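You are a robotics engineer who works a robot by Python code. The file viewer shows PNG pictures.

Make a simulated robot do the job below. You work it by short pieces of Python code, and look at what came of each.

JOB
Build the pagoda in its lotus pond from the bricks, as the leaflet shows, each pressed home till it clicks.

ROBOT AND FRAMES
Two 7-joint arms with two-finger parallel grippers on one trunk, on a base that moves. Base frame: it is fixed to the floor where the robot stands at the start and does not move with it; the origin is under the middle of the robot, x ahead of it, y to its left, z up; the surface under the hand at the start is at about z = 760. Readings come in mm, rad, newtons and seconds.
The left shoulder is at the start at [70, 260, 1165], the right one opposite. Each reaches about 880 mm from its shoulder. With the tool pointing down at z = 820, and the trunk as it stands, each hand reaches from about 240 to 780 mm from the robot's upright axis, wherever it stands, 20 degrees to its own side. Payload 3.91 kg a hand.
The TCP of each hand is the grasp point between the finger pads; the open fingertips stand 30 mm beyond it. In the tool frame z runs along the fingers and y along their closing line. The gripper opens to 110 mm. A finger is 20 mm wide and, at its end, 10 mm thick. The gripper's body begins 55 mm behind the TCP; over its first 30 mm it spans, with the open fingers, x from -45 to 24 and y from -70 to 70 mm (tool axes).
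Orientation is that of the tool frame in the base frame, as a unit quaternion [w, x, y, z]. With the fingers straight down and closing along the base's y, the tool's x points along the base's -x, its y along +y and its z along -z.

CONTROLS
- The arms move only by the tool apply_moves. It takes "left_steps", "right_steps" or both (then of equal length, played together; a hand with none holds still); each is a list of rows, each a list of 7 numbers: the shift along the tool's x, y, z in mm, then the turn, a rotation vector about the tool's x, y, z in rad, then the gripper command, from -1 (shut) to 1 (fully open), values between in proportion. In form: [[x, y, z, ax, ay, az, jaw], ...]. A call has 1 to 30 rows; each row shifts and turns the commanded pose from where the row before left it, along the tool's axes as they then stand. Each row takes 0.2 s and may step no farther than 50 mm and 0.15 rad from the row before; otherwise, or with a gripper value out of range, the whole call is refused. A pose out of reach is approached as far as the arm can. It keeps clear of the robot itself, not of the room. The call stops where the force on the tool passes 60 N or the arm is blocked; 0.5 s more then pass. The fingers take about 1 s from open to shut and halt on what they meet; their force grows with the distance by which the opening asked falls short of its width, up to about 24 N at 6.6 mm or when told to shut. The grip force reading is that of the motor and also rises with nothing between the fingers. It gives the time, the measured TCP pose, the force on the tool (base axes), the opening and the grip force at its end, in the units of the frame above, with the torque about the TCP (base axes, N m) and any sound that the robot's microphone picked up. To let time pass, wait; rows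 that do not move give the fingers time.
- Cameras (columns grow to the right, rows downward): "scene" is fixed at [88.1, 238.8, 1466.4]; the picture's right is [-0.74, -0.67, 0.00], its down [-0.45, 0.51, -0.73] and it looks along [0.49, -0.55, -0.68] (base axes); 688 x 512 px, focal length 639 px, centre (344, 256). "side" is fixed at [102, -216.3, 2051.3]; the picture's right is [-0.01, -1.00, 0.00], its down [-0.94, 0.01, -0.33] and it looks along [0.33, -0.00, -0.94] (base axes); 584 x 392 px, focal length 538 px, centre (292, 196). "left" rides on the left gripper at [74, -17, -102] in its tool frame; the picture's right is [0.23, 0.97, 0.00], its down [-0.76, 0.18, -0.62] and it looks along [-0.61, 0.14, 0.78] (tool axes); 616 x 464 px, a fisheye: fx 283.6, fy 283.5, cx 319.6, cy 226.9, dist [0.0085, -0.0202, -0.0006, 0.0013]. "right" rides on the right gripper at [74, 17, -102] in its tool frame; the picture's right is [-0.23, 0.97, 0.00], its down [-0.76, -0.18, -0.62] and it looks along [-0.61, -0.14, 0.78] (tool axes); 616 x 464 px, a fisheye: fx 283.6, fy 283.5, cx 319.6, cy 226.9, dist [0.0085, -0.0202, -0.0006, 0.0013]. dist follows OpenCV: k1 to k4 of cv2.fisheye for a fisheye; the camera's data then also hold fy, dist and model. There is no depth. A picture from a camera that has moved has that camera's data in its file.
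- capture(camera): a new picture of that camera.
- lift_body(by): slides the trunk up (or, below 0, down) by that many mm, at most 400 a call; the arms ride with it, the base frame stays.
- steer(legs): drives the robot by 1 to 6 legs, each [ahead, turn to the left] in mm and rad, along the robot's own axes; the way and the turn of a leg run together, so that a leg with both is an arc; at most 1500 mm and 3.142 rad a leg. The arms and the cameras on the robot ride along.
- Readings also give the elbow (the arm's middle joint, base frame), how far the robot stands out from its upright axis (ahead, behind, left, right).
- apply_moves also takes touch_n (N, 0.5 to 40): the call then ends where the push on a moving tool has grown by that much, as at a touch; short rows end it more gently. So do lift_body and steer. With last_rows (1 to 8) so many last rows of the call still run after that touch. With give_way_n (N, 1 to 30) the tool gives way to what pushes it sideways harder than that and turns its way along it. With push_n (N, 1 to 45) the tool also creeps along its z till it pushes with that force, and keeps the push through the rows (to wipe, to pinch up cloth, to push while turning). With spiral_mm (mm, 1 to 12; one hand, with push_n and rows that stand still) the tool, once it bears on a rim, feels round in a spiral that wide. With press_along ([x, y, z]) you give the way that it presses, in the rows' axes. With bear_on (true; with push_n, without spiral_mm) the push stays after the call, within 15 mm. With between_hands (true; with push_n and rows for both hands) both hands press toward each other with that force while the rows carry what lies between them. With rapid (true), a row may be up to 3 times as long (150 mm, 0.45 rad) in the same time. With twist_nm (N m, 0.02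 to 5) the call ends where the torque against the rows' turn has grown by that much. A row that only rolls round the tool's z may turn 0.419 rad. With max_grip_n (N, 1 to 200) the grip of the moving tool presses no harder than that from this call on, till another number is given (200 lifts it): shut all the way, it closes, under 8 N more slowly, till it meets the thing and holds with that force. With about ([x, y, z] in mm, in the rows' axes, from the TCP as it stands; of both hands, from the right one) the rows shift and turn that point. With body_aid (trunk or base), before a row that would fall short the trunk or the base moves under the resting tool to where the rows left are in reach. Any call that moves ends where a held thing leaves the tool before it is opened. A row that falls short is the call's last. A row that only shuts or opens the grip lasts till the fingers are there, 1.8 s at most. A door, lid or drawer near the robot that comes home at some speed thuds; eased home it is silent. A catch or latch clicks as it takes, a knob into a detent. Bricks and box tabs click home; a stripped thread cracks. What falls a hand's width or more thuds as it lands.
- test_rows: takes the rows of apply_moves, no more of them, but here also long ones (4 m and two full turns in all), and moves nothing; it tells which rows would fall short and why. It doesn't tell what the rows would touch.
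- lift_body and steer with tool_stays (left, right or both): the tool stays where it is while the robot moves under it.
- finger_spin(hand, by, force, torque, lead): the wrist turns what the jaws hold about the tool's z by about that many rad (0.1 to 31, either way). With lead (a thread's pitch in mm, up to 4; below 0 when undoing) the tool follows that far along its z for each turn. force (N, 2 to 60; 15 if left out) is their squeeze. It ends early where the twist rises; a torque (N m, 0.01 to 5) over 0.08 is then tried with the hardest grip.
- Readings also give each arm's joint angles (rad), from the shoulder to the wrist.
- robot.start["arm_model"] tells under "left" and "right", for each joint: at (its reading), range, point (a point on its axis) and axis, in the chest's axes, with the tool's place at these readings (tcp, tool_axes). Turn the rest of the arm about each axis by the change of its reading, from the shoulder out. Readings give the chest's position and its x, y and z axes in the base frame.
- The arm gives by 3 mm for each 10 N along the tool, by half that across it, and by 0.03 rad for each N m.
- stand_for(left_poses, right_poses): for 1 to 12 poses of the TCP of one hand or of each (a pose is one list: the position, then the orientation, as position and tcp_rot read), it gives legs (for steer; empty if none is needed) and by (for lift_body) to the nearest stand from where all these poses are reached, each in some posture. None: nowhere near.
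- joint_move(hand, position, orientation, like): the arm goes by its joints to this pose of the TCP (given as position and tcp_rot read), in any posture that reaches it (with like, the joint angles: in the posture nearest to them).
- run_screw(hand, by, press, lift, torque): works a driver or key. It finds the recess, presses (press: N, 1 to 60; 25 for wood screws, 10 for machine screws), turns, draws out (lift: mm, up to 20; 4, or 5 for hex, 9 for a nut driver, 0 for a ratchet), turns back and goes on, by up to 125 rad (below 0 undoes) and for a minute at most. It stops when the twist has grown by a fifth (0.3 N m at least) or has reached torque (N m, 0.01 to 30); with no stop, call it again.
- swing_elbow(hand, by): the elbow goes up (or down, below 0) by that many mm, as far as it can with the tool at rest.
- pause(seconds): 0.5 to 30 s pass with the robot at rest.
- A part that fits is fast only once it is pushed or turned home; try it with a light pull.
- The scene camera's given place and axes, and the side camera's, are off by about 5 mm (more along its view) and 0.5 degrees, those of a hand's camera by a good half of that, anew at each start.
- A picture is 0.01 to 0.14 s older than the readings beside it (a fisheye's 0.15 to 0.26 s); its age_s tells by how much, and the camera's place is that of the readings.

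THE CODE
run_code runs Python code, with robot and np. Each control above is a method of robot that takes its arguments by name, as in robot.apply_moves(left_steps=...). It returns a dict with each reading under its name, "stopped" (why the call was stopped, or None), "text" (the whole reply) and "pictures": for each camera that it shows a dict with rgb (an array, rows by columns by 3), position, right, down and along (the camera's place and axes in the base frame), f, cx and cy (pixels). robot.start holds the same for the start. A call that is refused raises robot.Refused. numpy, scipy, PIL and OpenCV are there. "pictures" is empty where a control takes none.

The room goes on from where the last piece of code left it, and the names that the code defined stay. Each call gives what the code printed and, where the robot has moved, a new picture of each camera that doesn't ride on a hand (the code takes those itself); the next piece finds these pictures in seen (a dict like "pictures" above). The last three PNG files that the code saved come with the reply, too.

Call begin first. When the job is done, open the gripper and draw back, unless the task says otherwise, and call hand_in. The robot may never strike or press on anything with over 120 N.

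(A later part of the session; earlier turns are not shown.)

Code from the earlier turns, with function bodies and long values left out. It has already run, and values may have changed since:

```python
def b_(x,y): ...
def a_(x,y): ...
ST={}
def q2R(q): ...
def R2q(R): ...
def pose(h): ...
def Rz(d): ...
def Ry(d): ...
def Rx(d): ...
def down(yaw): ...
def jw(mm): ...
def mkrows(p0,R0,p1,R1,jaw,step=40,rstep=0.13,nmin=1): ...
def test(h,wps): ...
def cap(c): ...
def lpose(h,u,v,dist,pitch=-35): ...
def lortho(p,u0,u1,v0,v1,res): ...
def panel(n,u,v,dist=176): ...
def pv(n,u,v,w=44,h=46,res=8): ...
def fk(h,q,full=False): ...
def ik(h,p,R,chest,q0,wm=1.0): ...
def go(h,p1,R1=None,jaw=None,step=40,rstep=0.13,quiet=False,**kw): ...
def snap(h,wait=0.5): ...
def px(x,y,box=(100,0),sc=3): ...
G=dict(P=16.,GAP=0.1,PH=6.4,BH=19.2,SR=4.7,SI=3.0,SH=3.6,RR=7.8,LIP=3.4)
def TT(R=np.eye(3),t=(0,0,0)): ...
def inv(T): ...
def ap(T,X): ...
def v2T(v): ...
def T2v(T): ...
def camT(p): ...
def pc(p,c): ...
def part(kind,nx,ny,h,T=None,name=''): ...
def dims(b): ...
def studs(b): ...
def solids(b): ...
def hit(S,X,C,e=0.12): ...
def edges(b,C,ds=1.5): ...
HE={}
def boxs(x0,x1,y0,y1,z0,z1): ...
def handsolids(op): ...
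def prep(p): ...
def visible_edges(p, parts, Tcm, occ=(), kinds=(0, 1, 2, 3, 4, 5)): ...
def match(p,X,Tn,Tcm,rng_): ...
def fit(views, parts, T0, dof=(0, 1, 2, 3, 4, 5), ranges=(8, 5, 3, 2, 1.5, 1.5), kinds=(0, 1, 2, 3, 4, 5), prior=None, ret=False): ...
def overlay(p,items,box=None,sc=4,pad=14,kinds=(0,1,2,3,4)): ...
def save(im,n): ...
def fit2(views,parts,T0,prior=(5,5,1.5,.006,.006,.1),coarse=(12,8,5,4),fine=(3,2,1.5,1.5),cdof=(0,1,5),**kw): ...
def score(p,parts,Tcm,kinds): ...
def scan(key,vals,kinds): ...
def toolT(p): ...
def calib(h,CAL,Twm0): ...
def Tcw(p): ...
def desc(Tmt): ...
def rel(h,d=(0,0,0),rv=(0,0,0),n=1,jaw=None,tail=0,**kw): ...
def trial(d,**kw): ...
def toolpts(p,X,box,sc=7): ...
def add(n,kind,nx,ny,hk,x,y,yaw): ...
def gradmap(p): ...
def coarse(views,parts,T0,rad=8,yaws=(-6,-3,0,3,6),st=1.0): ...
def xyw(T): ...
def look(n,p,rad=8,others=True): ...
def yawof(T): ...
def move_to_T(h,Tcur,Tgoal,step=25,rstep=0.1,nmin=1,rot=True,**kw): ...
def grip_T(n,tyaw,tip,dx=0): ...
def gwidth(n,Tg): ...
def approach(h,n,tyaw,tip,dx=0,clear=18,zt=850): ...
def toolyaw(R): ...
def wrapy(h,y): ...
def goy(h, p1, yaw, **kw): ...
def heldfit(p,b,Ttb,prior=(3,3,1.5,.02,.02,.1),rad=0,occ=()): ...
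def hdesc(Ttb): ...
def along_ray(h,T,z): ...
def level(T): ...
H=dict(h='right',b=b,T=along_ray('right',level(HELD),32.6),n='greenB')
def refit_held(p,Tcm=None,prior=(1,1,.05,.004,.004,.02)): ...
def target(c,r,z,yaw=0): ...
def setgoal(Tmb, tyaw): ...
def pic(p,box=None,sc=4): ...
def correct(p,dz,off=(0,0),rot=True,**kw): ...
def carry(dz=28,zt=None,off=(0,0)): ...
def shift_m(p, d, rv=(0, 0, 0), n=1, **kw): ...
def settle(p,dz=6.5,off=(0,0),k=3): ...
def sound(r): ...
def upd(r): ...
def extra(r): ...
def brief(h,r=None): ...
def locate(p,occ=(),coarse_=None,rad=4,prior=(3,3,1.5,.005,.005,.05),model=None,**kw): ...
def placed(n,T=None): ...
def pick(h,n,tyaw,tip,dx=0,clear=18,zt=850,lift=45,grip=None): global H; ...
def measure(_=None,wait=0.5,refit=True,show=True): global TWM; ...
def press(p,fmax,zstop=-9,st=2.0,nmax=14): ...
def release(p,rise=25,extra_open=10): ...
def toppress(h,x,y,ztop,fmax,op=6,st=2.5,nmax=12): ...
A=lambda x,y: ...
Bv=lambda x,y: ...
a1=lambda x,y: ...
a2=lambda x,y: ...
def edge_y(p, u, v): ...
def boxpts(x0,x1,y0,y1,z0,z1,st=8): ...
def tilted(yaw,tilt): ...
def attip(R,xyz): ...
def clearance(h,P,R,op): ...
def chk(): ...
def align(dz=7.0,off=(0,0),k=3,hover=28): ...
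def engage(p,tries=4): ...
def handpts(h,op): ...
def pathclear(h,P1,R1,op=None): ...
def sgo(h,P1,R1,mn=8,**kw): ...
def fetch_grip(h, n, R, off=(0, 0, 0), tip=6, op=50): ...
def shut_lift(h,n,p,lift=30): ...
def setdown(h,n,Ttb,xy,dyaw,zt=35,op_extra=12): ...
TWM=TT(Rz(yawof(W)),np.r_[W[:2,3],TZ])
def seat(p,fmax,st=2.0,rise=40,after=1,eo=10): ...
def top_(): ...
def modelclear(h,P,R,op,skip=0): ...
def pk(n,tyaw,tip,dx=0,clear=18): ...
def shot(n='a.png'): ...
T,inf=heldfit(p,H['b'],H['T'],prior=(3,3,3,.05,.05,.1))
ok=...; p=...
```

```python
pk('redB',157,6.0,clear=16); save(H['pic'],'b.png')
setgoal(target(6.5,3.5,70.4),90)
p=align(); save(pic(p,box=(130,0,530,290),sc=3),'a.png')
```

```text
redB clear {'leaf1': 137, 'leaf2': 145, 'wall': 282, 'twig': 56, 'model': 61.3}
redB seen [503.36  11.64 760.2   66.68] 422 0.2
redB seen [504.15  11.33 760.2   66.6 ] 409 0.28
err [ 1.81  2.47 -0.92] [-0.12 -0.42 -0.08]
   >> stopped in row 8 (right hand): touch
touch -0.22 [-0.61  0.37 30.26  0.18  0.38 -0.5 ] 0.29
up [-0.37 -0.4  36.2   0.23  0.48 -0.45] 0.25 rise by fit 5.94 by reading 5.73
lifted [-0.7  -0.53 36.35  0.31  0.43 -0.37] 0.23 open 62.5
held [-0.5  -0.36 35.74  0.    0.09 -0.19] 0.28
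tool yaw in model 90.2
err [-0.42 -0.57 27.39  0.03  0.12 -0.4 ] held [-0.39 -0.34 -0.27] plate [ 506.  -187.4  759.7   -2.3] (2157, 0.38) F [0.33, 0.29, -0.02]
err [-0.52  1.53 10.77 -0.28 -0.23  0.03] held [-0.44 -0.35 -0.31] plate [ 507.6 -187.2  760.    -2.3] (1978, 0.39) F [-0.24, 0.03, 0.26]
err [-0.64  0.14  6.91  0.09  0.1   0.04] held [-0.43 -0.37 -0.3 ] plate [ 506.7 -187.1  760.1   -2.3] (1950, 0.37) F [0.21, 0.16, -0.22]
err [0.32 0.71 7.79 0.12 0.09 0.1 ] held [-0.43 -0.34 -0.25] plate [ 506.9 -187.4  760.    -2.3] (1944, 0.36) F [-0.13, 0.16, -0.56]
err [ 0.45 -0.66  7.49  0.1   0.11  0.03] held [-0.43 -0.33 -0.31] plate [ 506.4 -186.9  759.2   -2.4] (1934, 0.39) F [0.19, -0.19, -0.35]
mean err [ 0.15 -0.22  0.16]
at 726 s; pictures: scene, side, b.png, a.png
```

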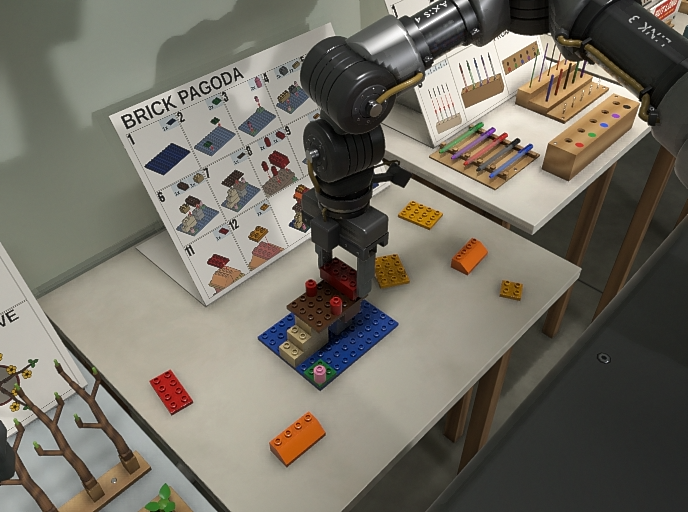

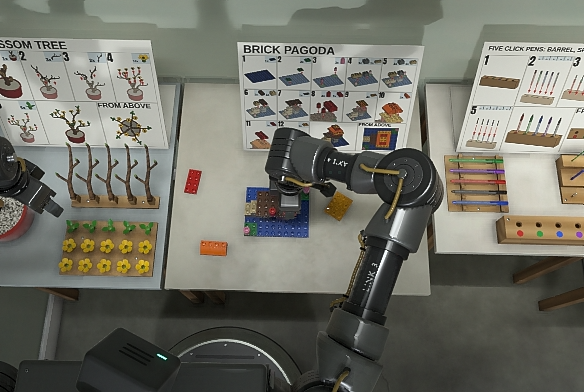

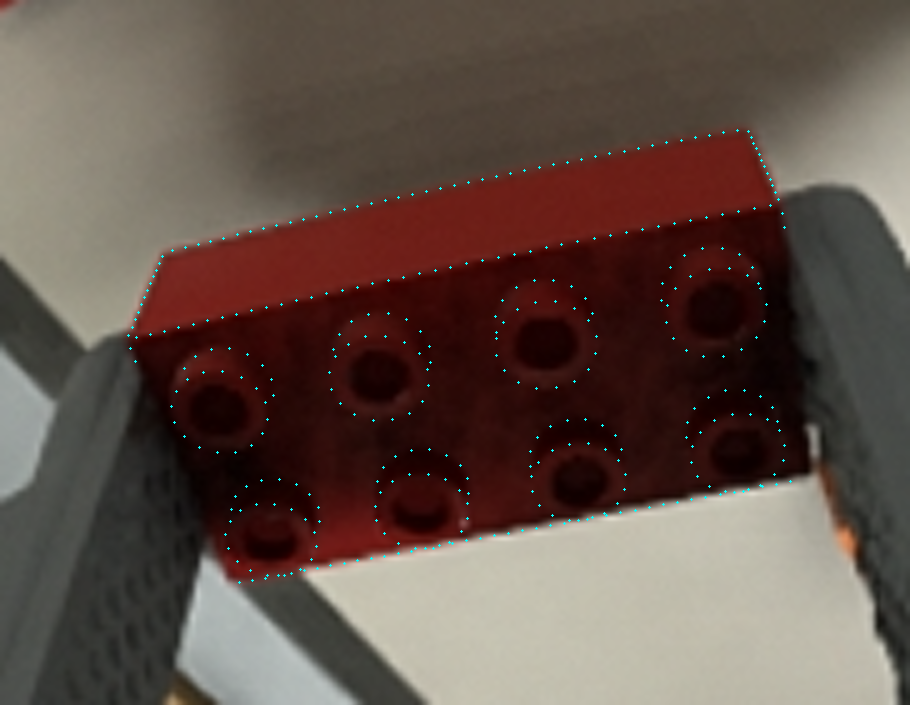

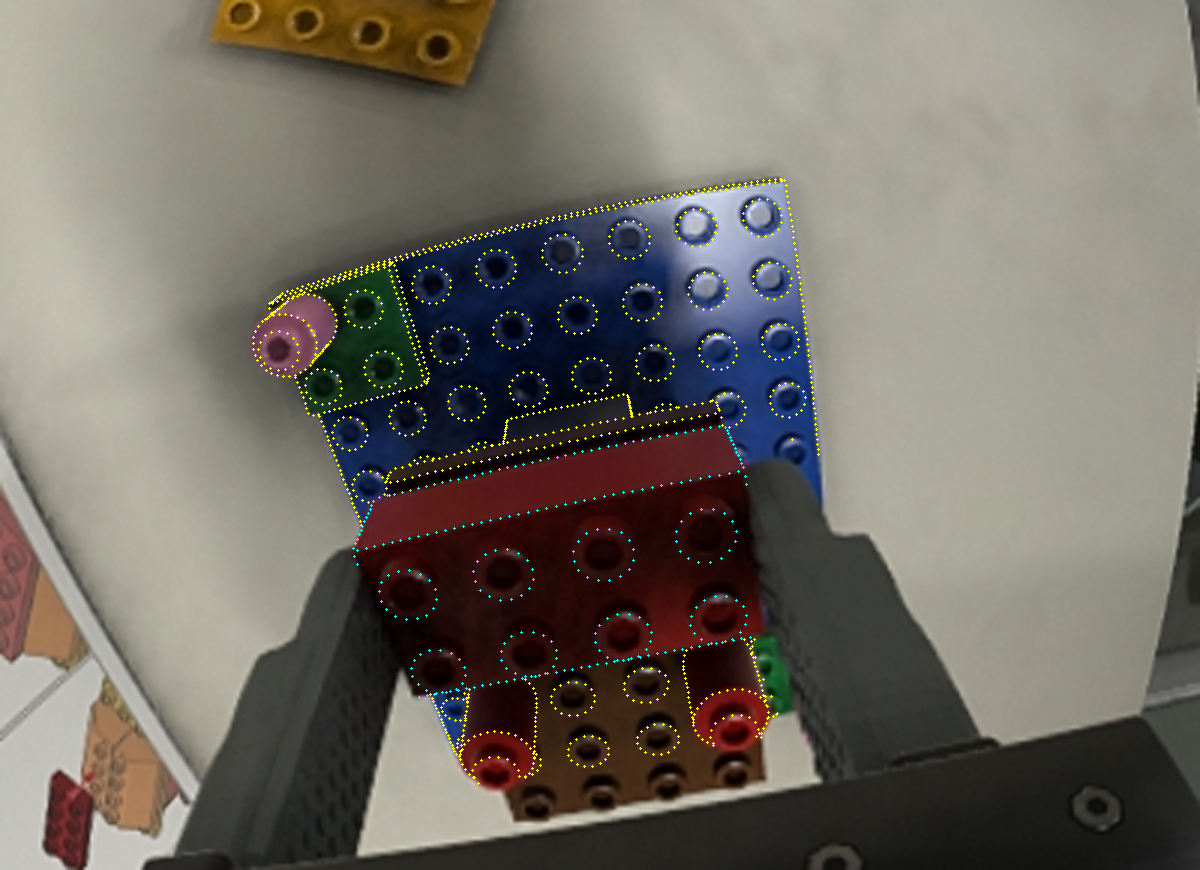

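```python
p,ok=seat(p,30,st=2.5,after=0); print(ok); shot();
```

```text
>> stopped in row 6 (right hand): touch
err [0.55 0.46 4.15 0.1  0.07 0.02] held [-0.41 -0.33 -0.29] plate [ 506.3 -186.   759.    -2.3] (1895, 0.35) F [0.24, -0.19, 0.0]
err [0.52 0.45 4.14 0.11 0.04 0.07] held [-0.41 -0.33 -0.27] plate [ 506.3 -186.   759.    -2.4] (1909, 0.35) F [-0.04, -0.28, 2.87]
err [0.48 0.41 4.13 0.25 0.   0.07] held [-0.41 -0.33 -0.28] plate [ 507.  -186.4  759.2   -2.3] (1915, 0.34) F [0.11, 0.62, 6.41]
err [ 0.08  0.08  3.26  0.03 -0.   -0.06] held [-0.49 -0.38 -0.33] plate [ 507.  -186.7  760.2   -2.4] (1893, 0.36) F [0.79, -0.68, 7.79]
err [ 0.08  0.11  3.11 -0.02  0.05 -0.05] held [-0.51 -0.37 -0.32] plate [ 507.  -186.8  760.1   -2.4] (1907, 0.36) F [-1.52, -1.01, 14.18]
err [ 0.06  0.15  2.88 -0.14 -0.09 -0.07] held [-0.52 -0.39 -0.32] plate [ 506.7 -187.   760.2   -2.2] (1904, 0.36) F [-0.66, -2.89, 18.52]
err [ 0.1   0.21  2.6  -0.07 -0.26 -0.09] held [-0.54 -0.39 -0.34] plate [ 505.6 -187.   760.3   -2.2] (1892, 0.34) F [-0.93, -0.92, 22.5]
   **  heard: click
err [ 0.09  0.18  0.01  0.09 -0.11 -0.13] held [-0.62 -0.42 -0.4 ] plate [ 506.7 -186.1  759.5   -2.2] (1879, 0.33) F [-0.52, -3.75, 24.28]
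True
(2983, 0.33)
at 742 s; pictures: scene, side, a.png
```

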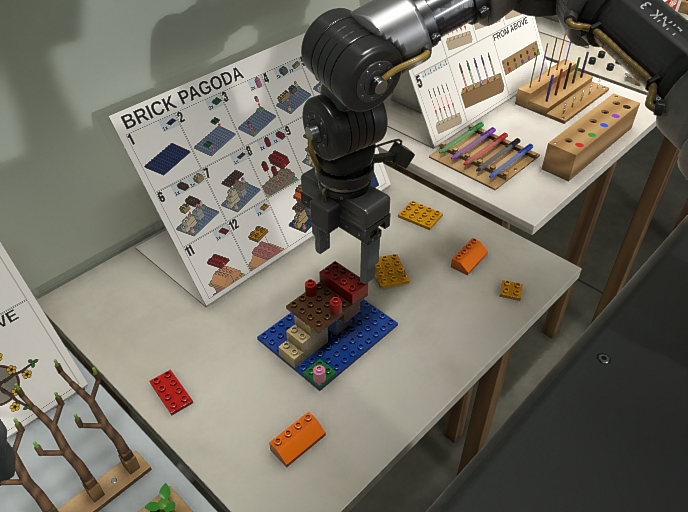

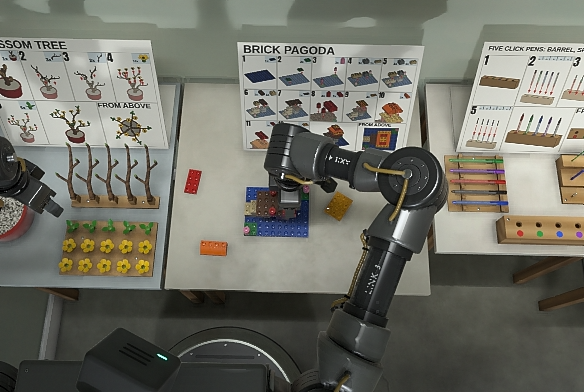

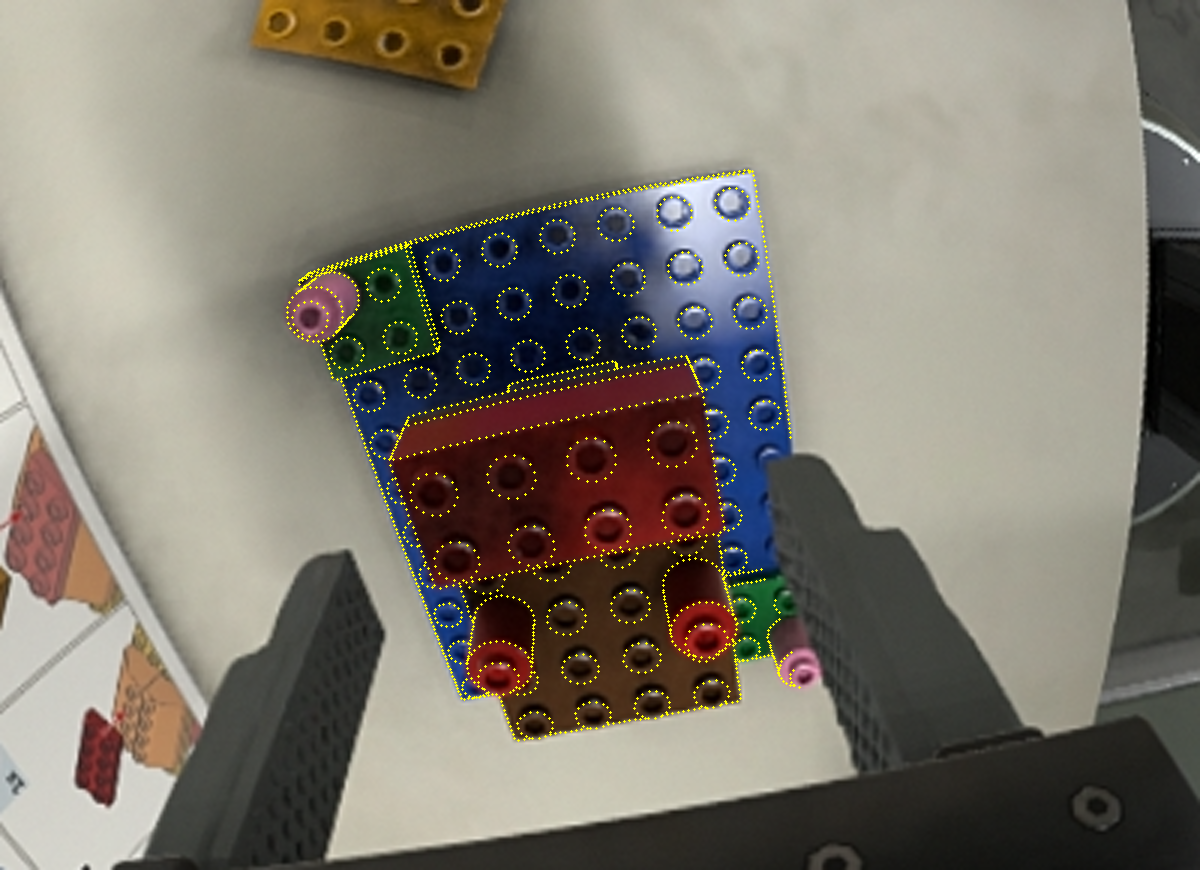

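```python
pk('yelA',56,1.3,dx=5,clear=18); save(H['pic'],'b.png')
setgoal(target(5.5,2,89.6),180)
Tg=TWM@H['goal']@inv(H['T']); print(clearance('right',Tg[:3,3],Tg[:3,:3],75))
p=align(); save(pic(p,box=(130,0,530,290),sc=3),'a.png'); print(ST['right_joint angles'])
```

```text
yelA clear {'leaf1': 90, 'leaf2': 416, 'wall': 301, 'twig': 392, 'model': 57.7}
yelA seen [ 520.4  -342.18  760.2    56.23] 631 0.22
yelA seen [ 519.4  -342.65  760.2    56.25] 623 0.23
err [2.08 2.18 3.87] [-0.06 -0.19  0.1 ]
   >> stopped in row 6 (right hand): touch
touch 0.56 [-5.45  0.12 30.05  0.14 -0.33 -0.2 ] 0.25
up [-4.92 -1.7  31.02  0.18 -0.42 -0.18] 0.24 rise by fit 0.96 by reading 1.08
lifted [-5.73 -0.49 31.43  0.6   0.43 -0.26] 0.28 open 63.0
held [-5.51 -0.37 30.95  0.04  0.15 -0.02] 0.29
tool yaw in model -180.0
{'leaf1': 165, 'leaf2': 310, 'wall': 291, 'twig': 254}
err [ 1.44 -1.01 28.29 -0.18 -0.26 -0.21] held [-5.4  -0.42  0.03] plate [ 506.4 -186.4  760.1   -2.1] (2672, 0.31) F [-0.21, 0.03, -0.19]
err [0.06 0.1  9.59 0.19 0.07 0.19] held [-5.38 -0.41  0.01] plate [ 506.8 -186.4  760.7   -2.1] (2506, 0.31) F [0.01, -0.07, -0.21]
err [ 0.2   0.05  8.06 -0.2  -0.27  0.23] held [-5.38 -0.4   0.01] plate [ 506.6 -185.8  760.1   -2.1] (2430, 0.31) F [0.07, -0.16, -0.13]
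err [ 0.23  0.23  6.94  0.19  0.09 -0.27] held [-5.37 -0.41  0.02] plate [ 506.5 -187.6  760.2   -2.2] (2417, 0.31) F [-0.15, 0.11, 0.1]
err [-0.32 -0.6   6.66  0.17  0.07 -0.27] held [-5.38 -0.41  0.03] plate [ 507.  -186.3  759.9   -2.2] (2423, 0.3) F [-0.03, -0.2, -0.21]
mean err [-0.11 -0.2  -0.11]
[1.868, 0.408, -2.107, 1.906, -1.094, 0.131, -0.106]
at 763 s; pictures: scene, side, b.png, a.png
```

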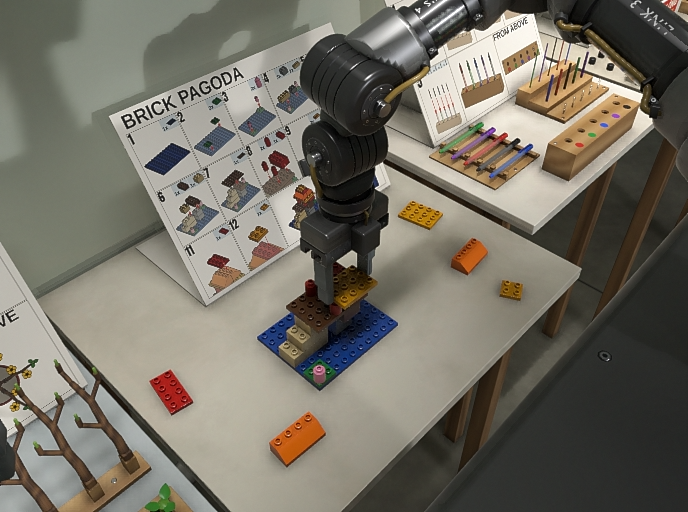

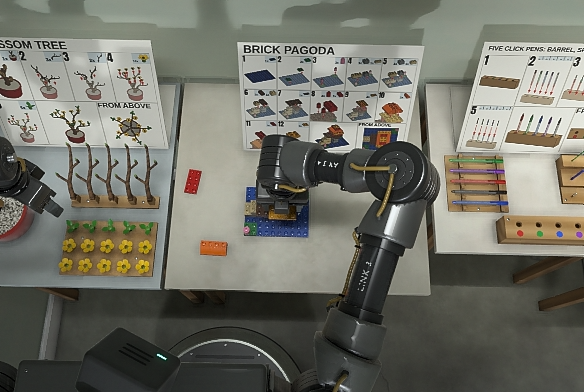

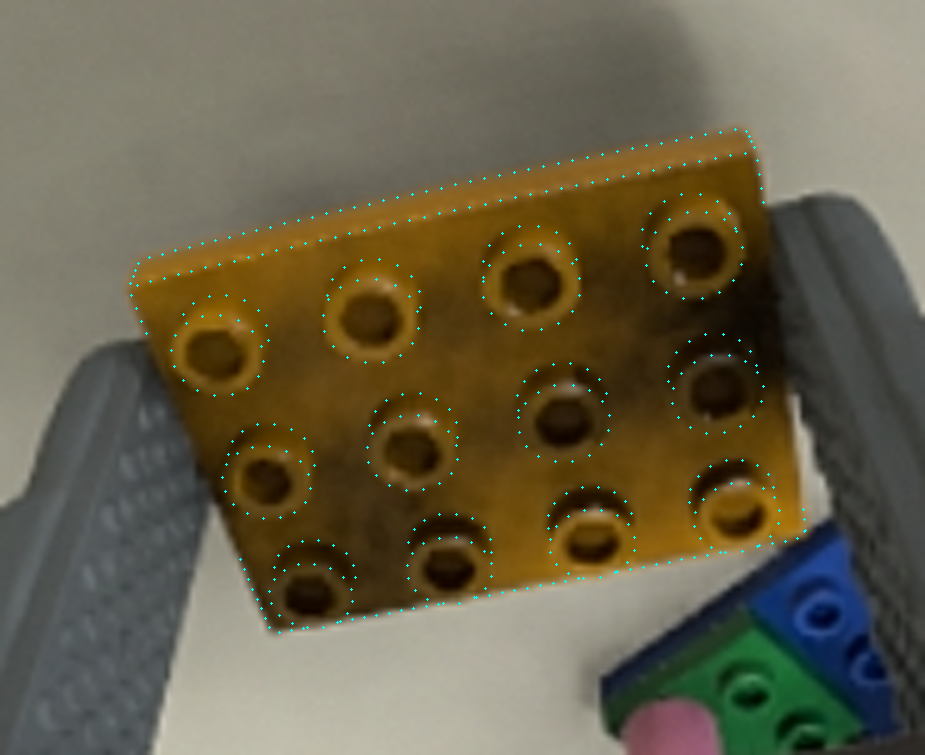

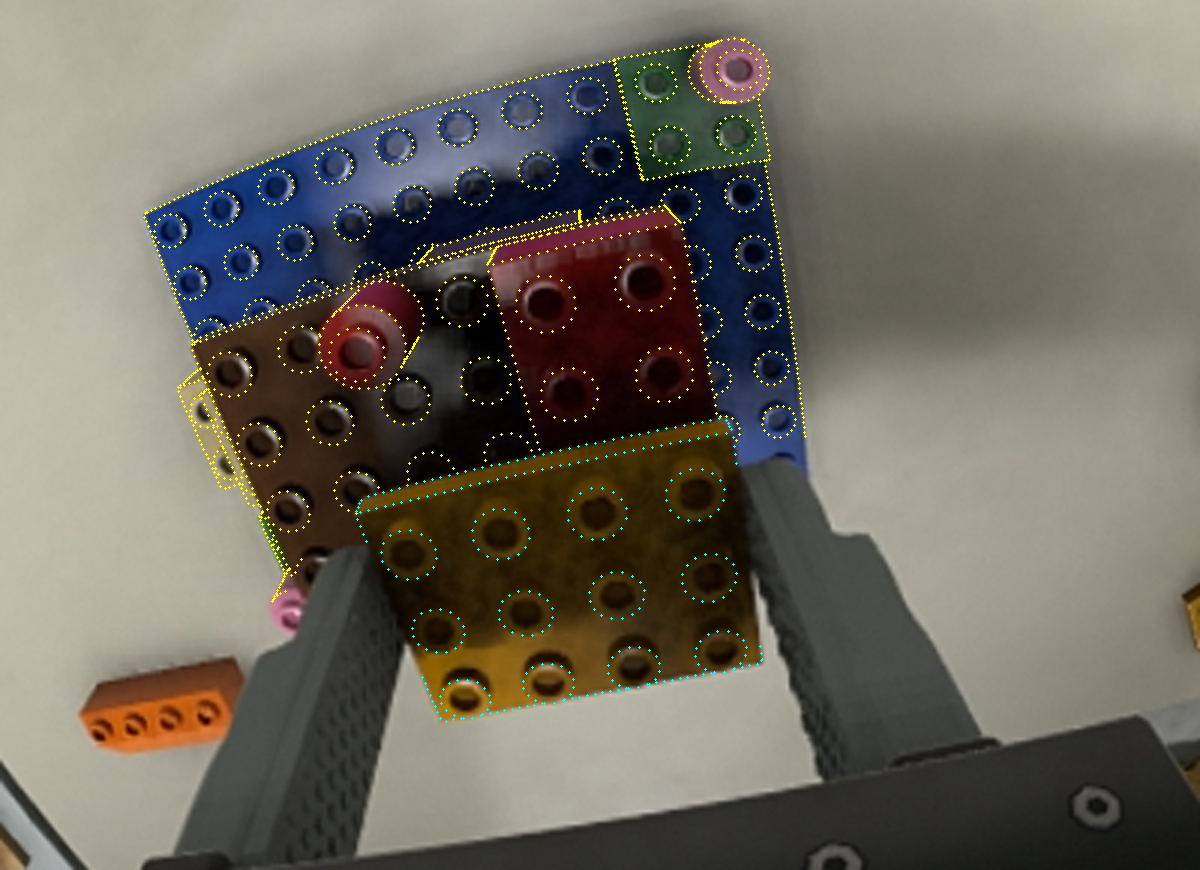

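```python
p,ok=seat(p,24,st=2.0); print(ok)
if ok:
    pk('yelB',98,1.3,dx=-5,clear=18); save(H['pic'],'b.png')
    setgoal(target(5.5,5,89.6),180)
    Tg=TWM@H['goal']@inv(H['T']); print(clearance('right',Tg[:3,3],Tg[:3,:3],75))
    p=align(dz=8.5,off=(0.5,0),hover=30); save(pic(p,box=(130,0,530,290),sc=3),'a.png')
```

```text
>> stopped in row 7 (right hand): touch
err [-0.48 -0.56  3.59  0.18  0.09 -0.27] held [-5.37 -0.4   0.02] plate [ 507.3 -186.8  760.1   -2.2] (2440, 0.29) F [0.37, 0.11, 0.02]
err [-0.35 -0.4   3.56  0.19  0.1  -0.28] held [-5.37 -0.4   0.01] plate [ 507.3 -186.7  760.1   -2.2] (2443, 0.31) F [-0.17, -0.27, 0.33]
err [-0.29  0.14  2.68  0.08  0.09 -0.14] held [-5.37 -0.41  0.01] plate [ 508.1 -187.   760.6   -2.3] (2361, 0.29) F [-1.88, 0.63, 7.17]
err [-0.31  0.13  2.46  0.03 -0.09 -0.1 ] held [-5.37 -0.4   0.03] plate [ 507.4 -187.2  760.9   -2.2] (2400, 0.3) F [0.84, 0.06, 8.89]
err [-0.31  0.12  2.09  0.01 -0.16 -0.1 ] held [-5.37 -0.4   0.03] plate [ 506.7 -186.9  760.8   -2.2] (2381, 0.32) F [1.03, -0.4, 13.42]
   **  heard: click
err [-0.32  0.16 -0.64 -0.08 -0.01 -0.11] held [-5.37 -0.42  0.05] plate [ 507.  -187.6  759.3   -2.3] (2351, 0.3) F [-0.3, -1.65, 13.24]
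err [-0.33  0.17 -0.66 -0.07 -0.04 -0.11] held [-5.37 -0.43  0.05] plate [ 506.9 -187.6  759.3   -2.3] (2340, 0.29) F [0.85, -0.79, 14.11]
True
yelB clear {'leaf1': 37, 'leaf2': 531, 'wall': 253, 'twig': 523, 'model': 169.8}
yelB seen [ 565.47 -487.17  760.2    97.55] 634 0.18
yelB seen [ 566.63 -485.77  760.2    97.67] 625 0.22
err [1.91 0.06 2.7 ] [ 0.06 -0.11  0.2 ]
   >> stopped in row 6 (right hand): touch
touch -0.17 [ 5.48 -0.11 30.57 -0.21  0.08  0.3 ] 0.23
up [ 5.28 -1.32 31.53 -0.15  0.03  0.28] 0.23 rise by fit 0.96 by reading 0.63
lifted [ 5.08 -0.36 31.28 -0.11  0.21  0.16] 0.23 open 62.9
held [ 5.3  -0.31 30.79 -0.05  0.09  0.17] 0.24
tool yaw in model 179.8
{'leaf1': 132, 'leaf2': 292, 'wall': 254, 'twig': 247}
err [-0.72 -4.54 33.55  0.06  0.1   0.08] held [ 5.3  -0.38  0.09] plate [ 506.1 -187.   759.8   -2.3] (2335, 0.37) F [-0.1, 0.08, 0.14]
err [ 2.66  0.87 12.25 -0.25 -0.23 -0.  ] held [ 5.29 -0.37  0.09] plate [ 507.  -186.8  760.4   -2.2] (2107, 0.31) F [0.31, -0.03, 0.15]
err [-0.16 -0.24  9.11  0.07  0.11  0.01] held [ 5.28 -0.38  0.05] plate [ 506.6 -187.2  760.2   -2.2] (2154, 0.34) F [0.09, 0.21, -0.47]
err [ 0.18 -0.33  7.91  0.07  0.16  0.02] held [ 5.29 -0.36  0.05] plate [ 507.5 -186.6  760.3   -2.3] (2139, 0.33) F [0.23, 0.19, 0.05]
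err [1.06 0.34 7.72 0.08 0.18 0.01] held [ 5.28 -0.37  0.07] plate [ 506.7 -186.5  759.4   -2.2] (2132, 0.33) F [0.03, 0.09, 0.06]
mean err [ 0.19  0.11 -0.26]
at 800 s; pictures: scene, side, b.png, a.png
```

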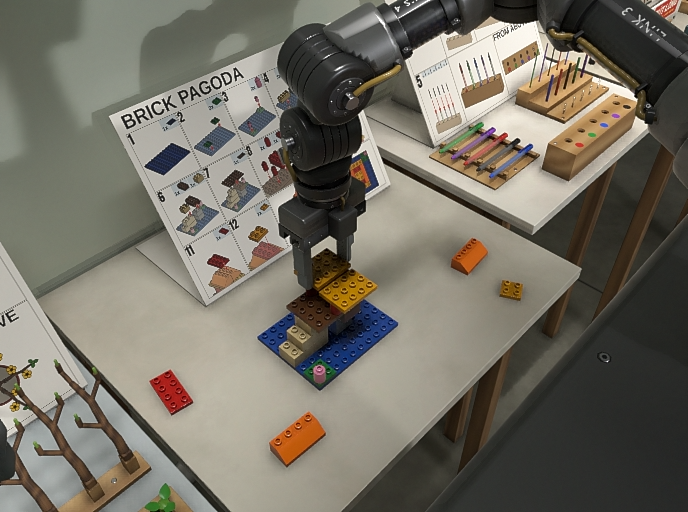

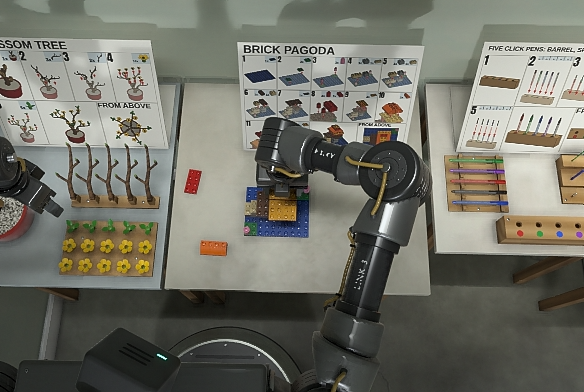

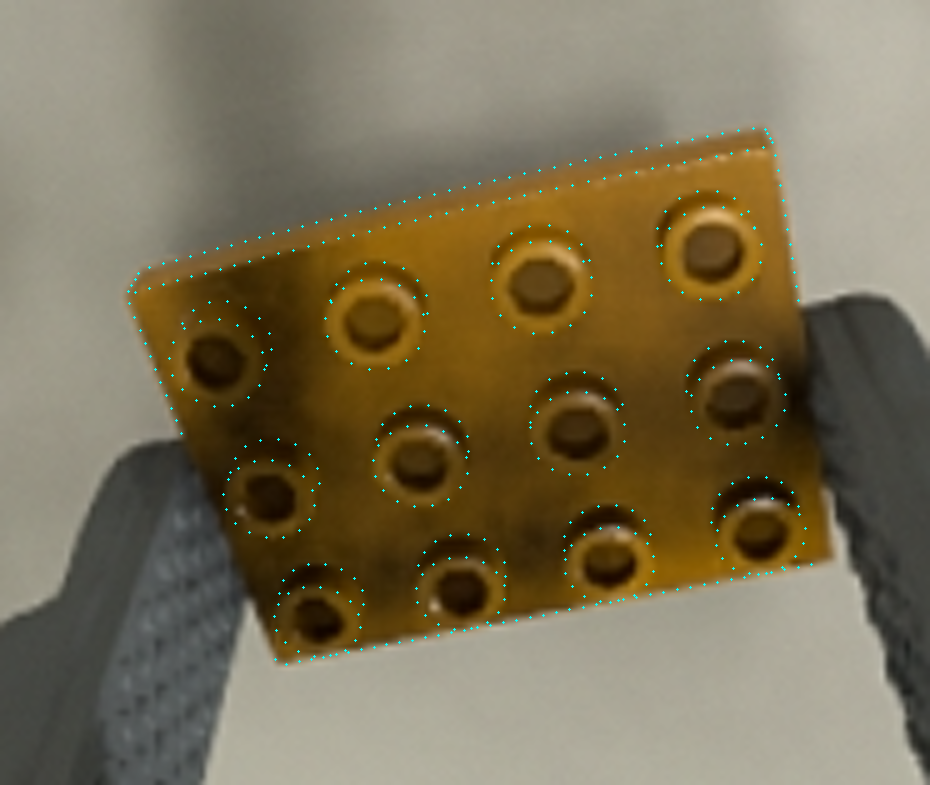

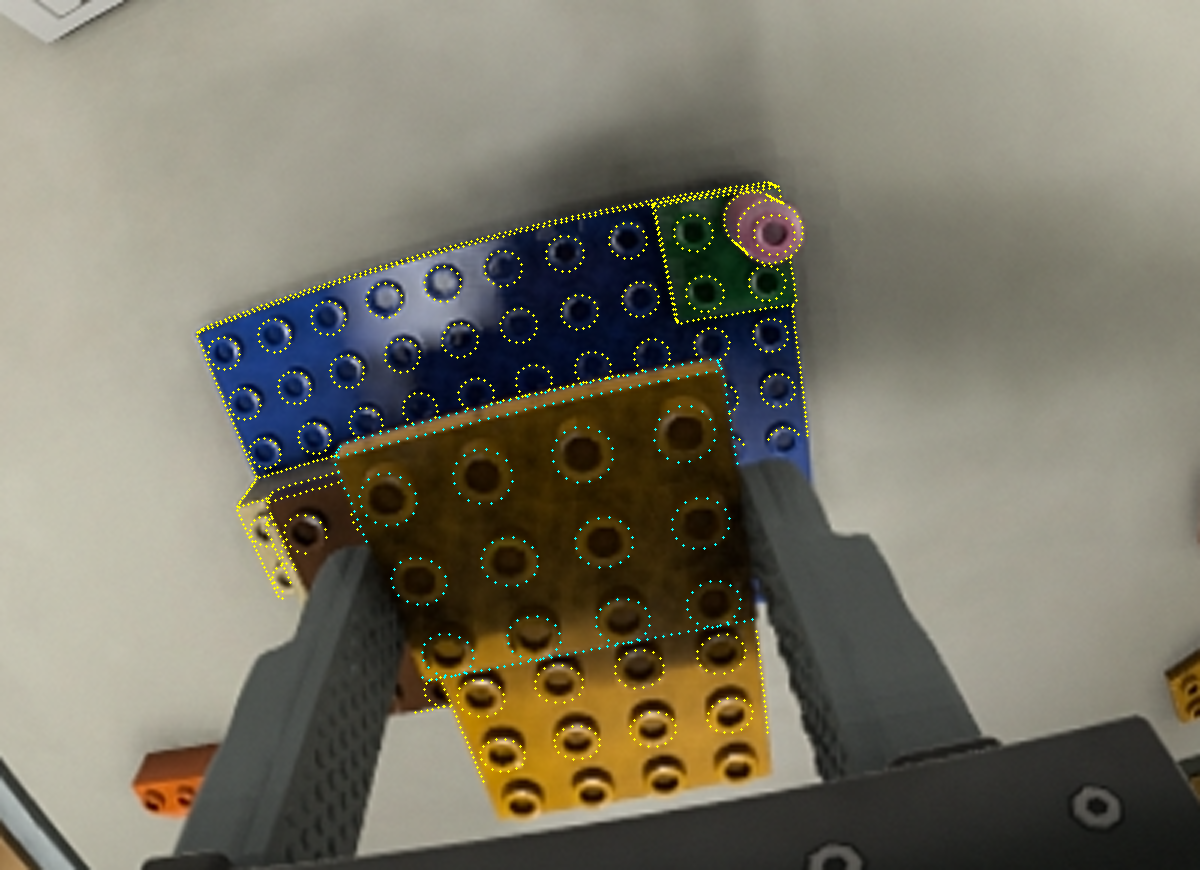

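```python
p,ok=seat(p,24,st=2.0); print(ok); shot();
```

```text
>> stopped in row 7 (right hand): touch
err [ 0.01 -0.04  3.44  0.07  0.13 -0.23] held [ 5.3  -0.37  0.06] plate [ 506.4 -186.4  759.9   -2. ] (2124, 0.33) F [-0.2, -0.45, 0.25]
err [ 0.07 -0.04  3.42  0.09 -0.01 -0.21] held [ 5.3  -0.38  0.04] plate [ 506.5 -186.9  760.    -2.1] (2068, 0.32) F [1.29, 0.35, 4.68]
err [ 0.04 -0.01  3.19 -0.05 -0.2  -0.19] held [ 5.3  -0.37  0.06] plate [ 506.5 -186.7  760.1   -2.2] (2068, 0.33) F [2.71, -1.27, 8.69]
err [ 0.04 -0.01  3.02 -0.02 -0.16 -0.18] held [ 5.3  -0.37  0.06] plate [ 506.6 -186.7  760.1   -2.2] (2066, 0.31) F [1.41, -0.47, 10.94]
err [ 0.05 -0.02  2.9  -0.03 -0.17 -0.18] held [ 5.3  -0.37  0.07] plate [ 506.7 -187.   760.1   -2.1] (2074, 0.32) F [0.7, -0.66, 12.73]
err [ 0.15  0.02  0.25 -0.21 -0.27 -0.21] held [ 5.34 -0.36  0.02] plate [ 506.8 -186.7  760.    -2.2] (2053, 0.33) F [0.8, -3.15, 15.15]
   **  heard: click
err [ 0.19  0.01  0.09 -0.03 -0.2  -0.24] held [ 5.35 -0.37  0.03] plate [ 507.2 -186.6  760.9   -2.1] (2023, 0.32) F [-0.43, -2.84, 17.5]
err [ 0.19  0.02  0.06  0.05 -0.33 -0.24] held [ 5.35 -0.35  0.01] plate [ 507.1 -186.5  760.9   -2.2] (2037, 0.33) F [2.07, -3.39, 22.66]
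True
(3105, 0.32)
at 816 s; pictures: scene, side, a.png
```

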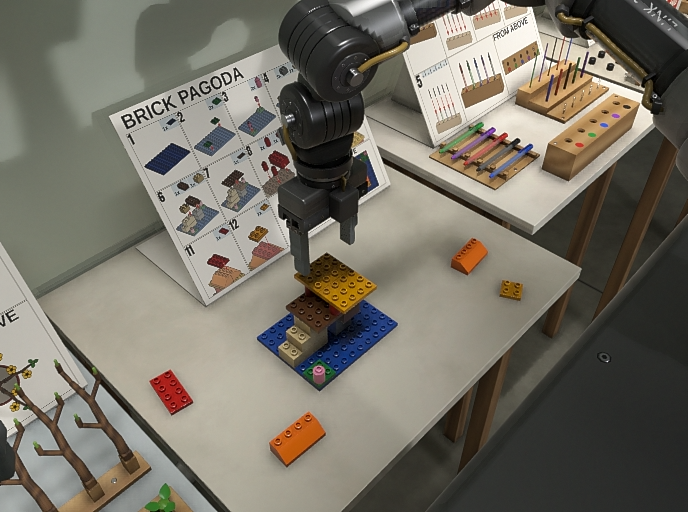

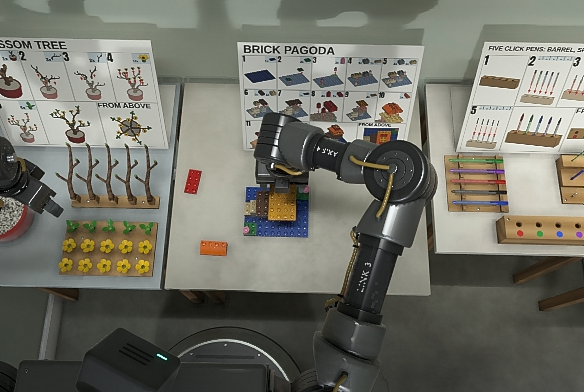

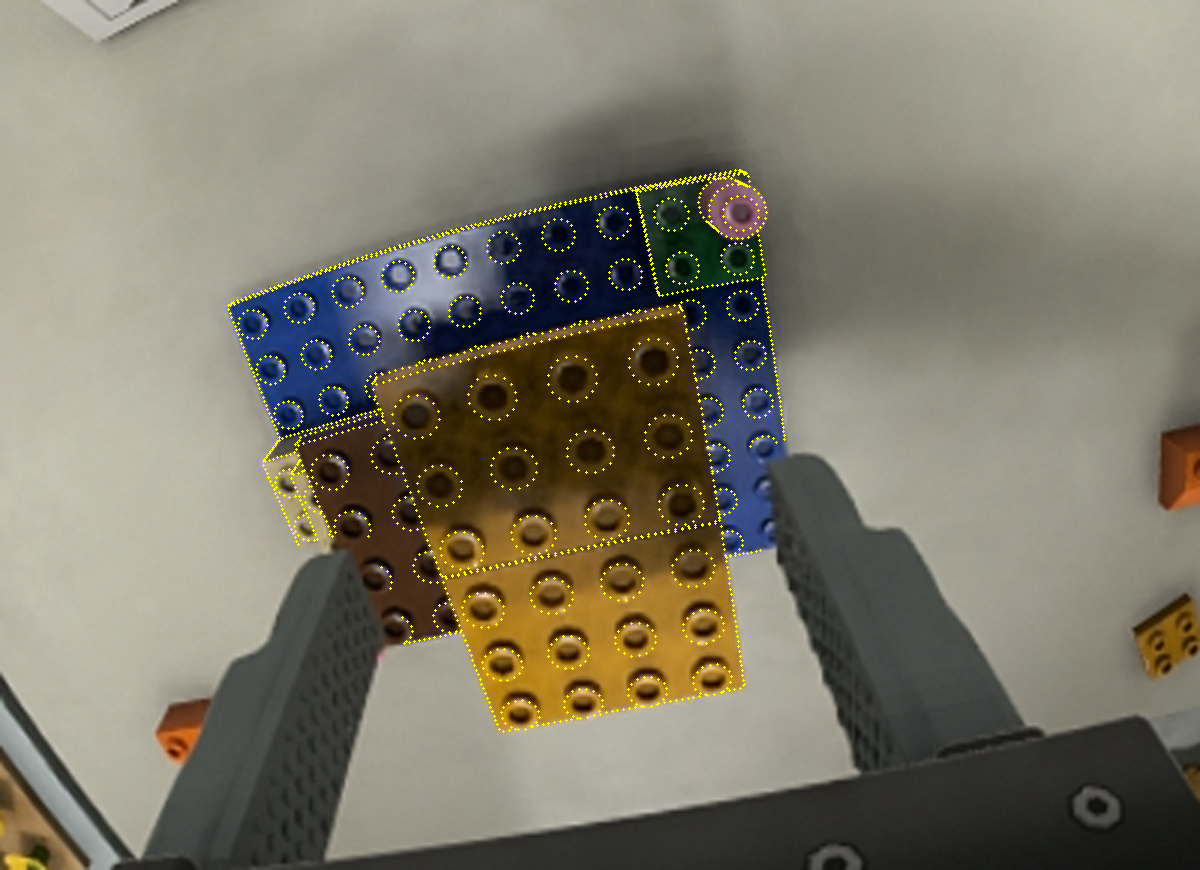

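```python
p=pk('orB',3.5,7.0,clear=18); save(H['pic'],'b.png')
o=G['LIP']
for L in (2.5,3,3.5,4,4.5,5):
    G['LIP']=L; print(L,round(float(score(p,[H['b']],inv(HE['right'])@H['T'],(0,))),1),end='; ')
G['LIP']=o
```

```text
orB clear {'leaf1': 190, 'leaf2': 524, 'wall': 382, 'twig': 498, 'model': 150.4}
orB seen [ 439.44 -448.26  760.2   -86.65] 330 0.36
orB seen [ 439.34 -448.53  760.2   -86.7 ] 272 0.28
err [-0.95 -0.58 -1.16] [-0.11  0.1  -0.  ]
   >> stopped in row 9 (right hand): touch
touch 0.31 [ 0.01  0.29 29.98 -0.01  0.11 -0.22] 0.27
up [ 0.75 -0.16 36.84  0.01  0.17 -0.24] 0.25 rise by fit 6.86 by reading 6.76
lifted [ 0.98 -0.4  37.18  0.1   1.81 -0.26] 0.26 open 62.5
held [ 0.98 -0.29 36.71  0.    0.06 -0.21] 0.25
2.5 28.0; 3 27.2; 3.5 26.6; 4 26.2; 4.5 25.9; 5 25.9;
at 833 s; pictures: scene, side, b.png
```

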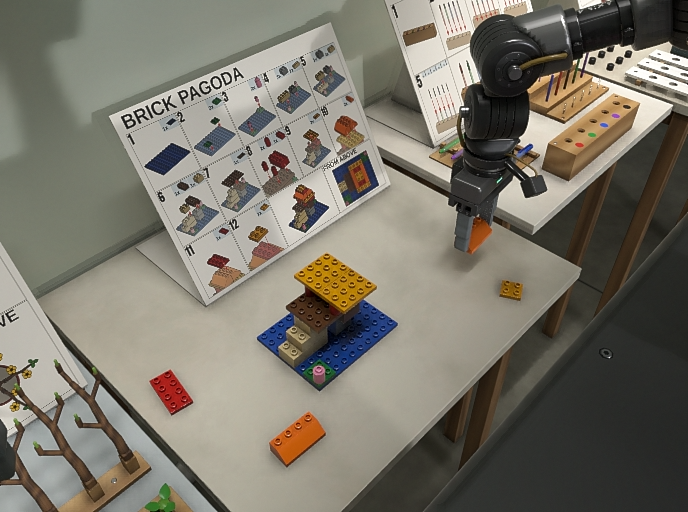

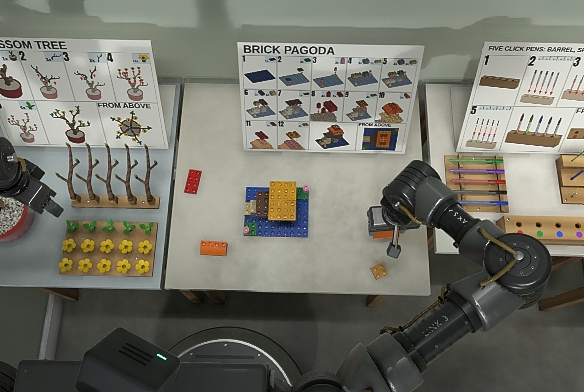

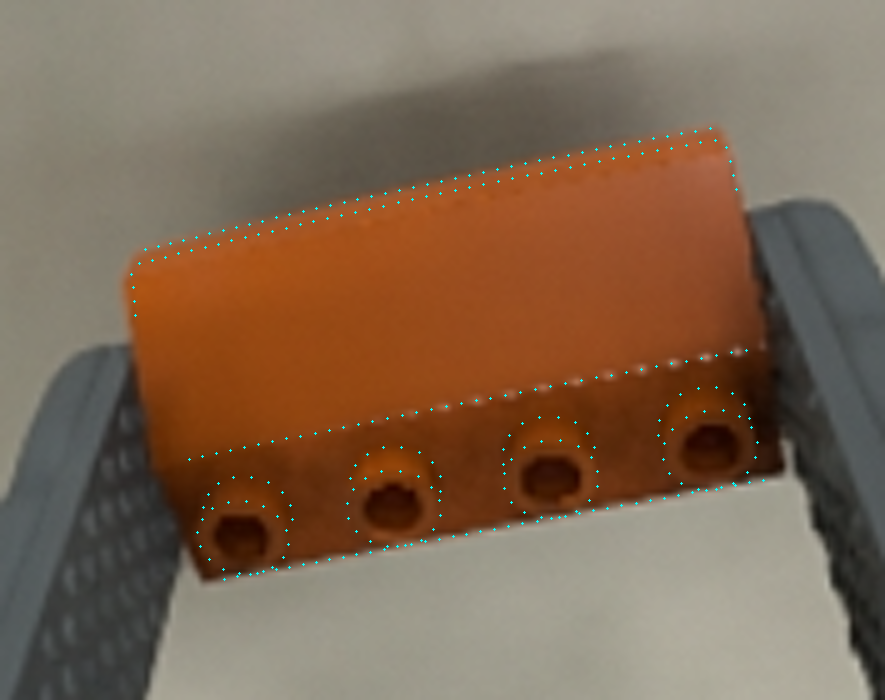

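```python
sc_=[]
for L in (5,5.5,6,6.5,7,7.5,8):
    G['LIP']=L; sc_.append((round(float(score(p,[H['b']],inv(HE['right'])@H['T'],(0,))),2),L))
print(sc_); G['LIP']=6.4
T2,inf=heldfit(p,H['b'],H['T'],prior=(3,3,3,.05,.05,.1)); print(hdesc(T2),inf['med'])
H['T'],inf=refit_held(p); print(hdesc(H['T']),inf['med'])
save(overlay(p,[([H['b']],inv(HE['right'])@H['T'],(0,255,255))],sc=5,pad=25),'b.png')
setgoal(target(6.5,3.5,96.0,0),90)
p=align(); save(pic(p,box=(130,0,530,290),sc=3),'a.png')
```

```text
[(25.95, 5), (26.22, 5.5), (26.53, 6), (26.78, 6.5), (26.89, 7), (26.81, 7.5), (26.43, 8)]
[ 0.99 -0.42 37.16  0.22  1.79 -0.35] 0.23859358608221826
[ 0.98 -0.3  36.72  0.01  0.12 -0.21] 0.27132228996026875
tool yaw in model 90.2
err [ 0.84  0.53 28.11  0.15  0.06 -0.02] held [ 1.   -0.28 -0.19] plate [ 506.6 -185.5  759.3   -2.1] (2087, 0.35) F [-0.38, 0.04, 0.33]
err [ 0.18 -0.29 11.64  0.16  0.03  0.03] held [ 1.02 -0.28 -0.14] plate [ 507.2 -185.1  760.    -2.2] (2219, 0.33) F [0.31, 0.47, -0.43]
err [ 0.29 -0.39  7.62 -0.58  0.07 -0.08] held [ 1.02 -0.25 -0.25] plate [ 506.4 -185.9  759.4   -2.2] (2220, 0.33) F [0.28, 0.19, 0.14]
err [ 0.47  0.07  7.39  0.19  0.04 -0.04] held [ 1.01 -0.24 -0.21] plate [ 506.1 -184.9  759.9   -2.2] (2195, 0.32) F [0.26, 0.06, 0.05]
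err [-1.49  0.58  6.96  0.15  0.03 -0.07] held [ 1.01 -0.27 -0.22] plate [ 507.3 -185.1  760.5   -2.1] (2207, 0.34) F [0.19, 0.14, 0.3]
mean err [-0.5   0.19 -0.01]
at 841 s; pictures: scene, side, b.png, a.png
```

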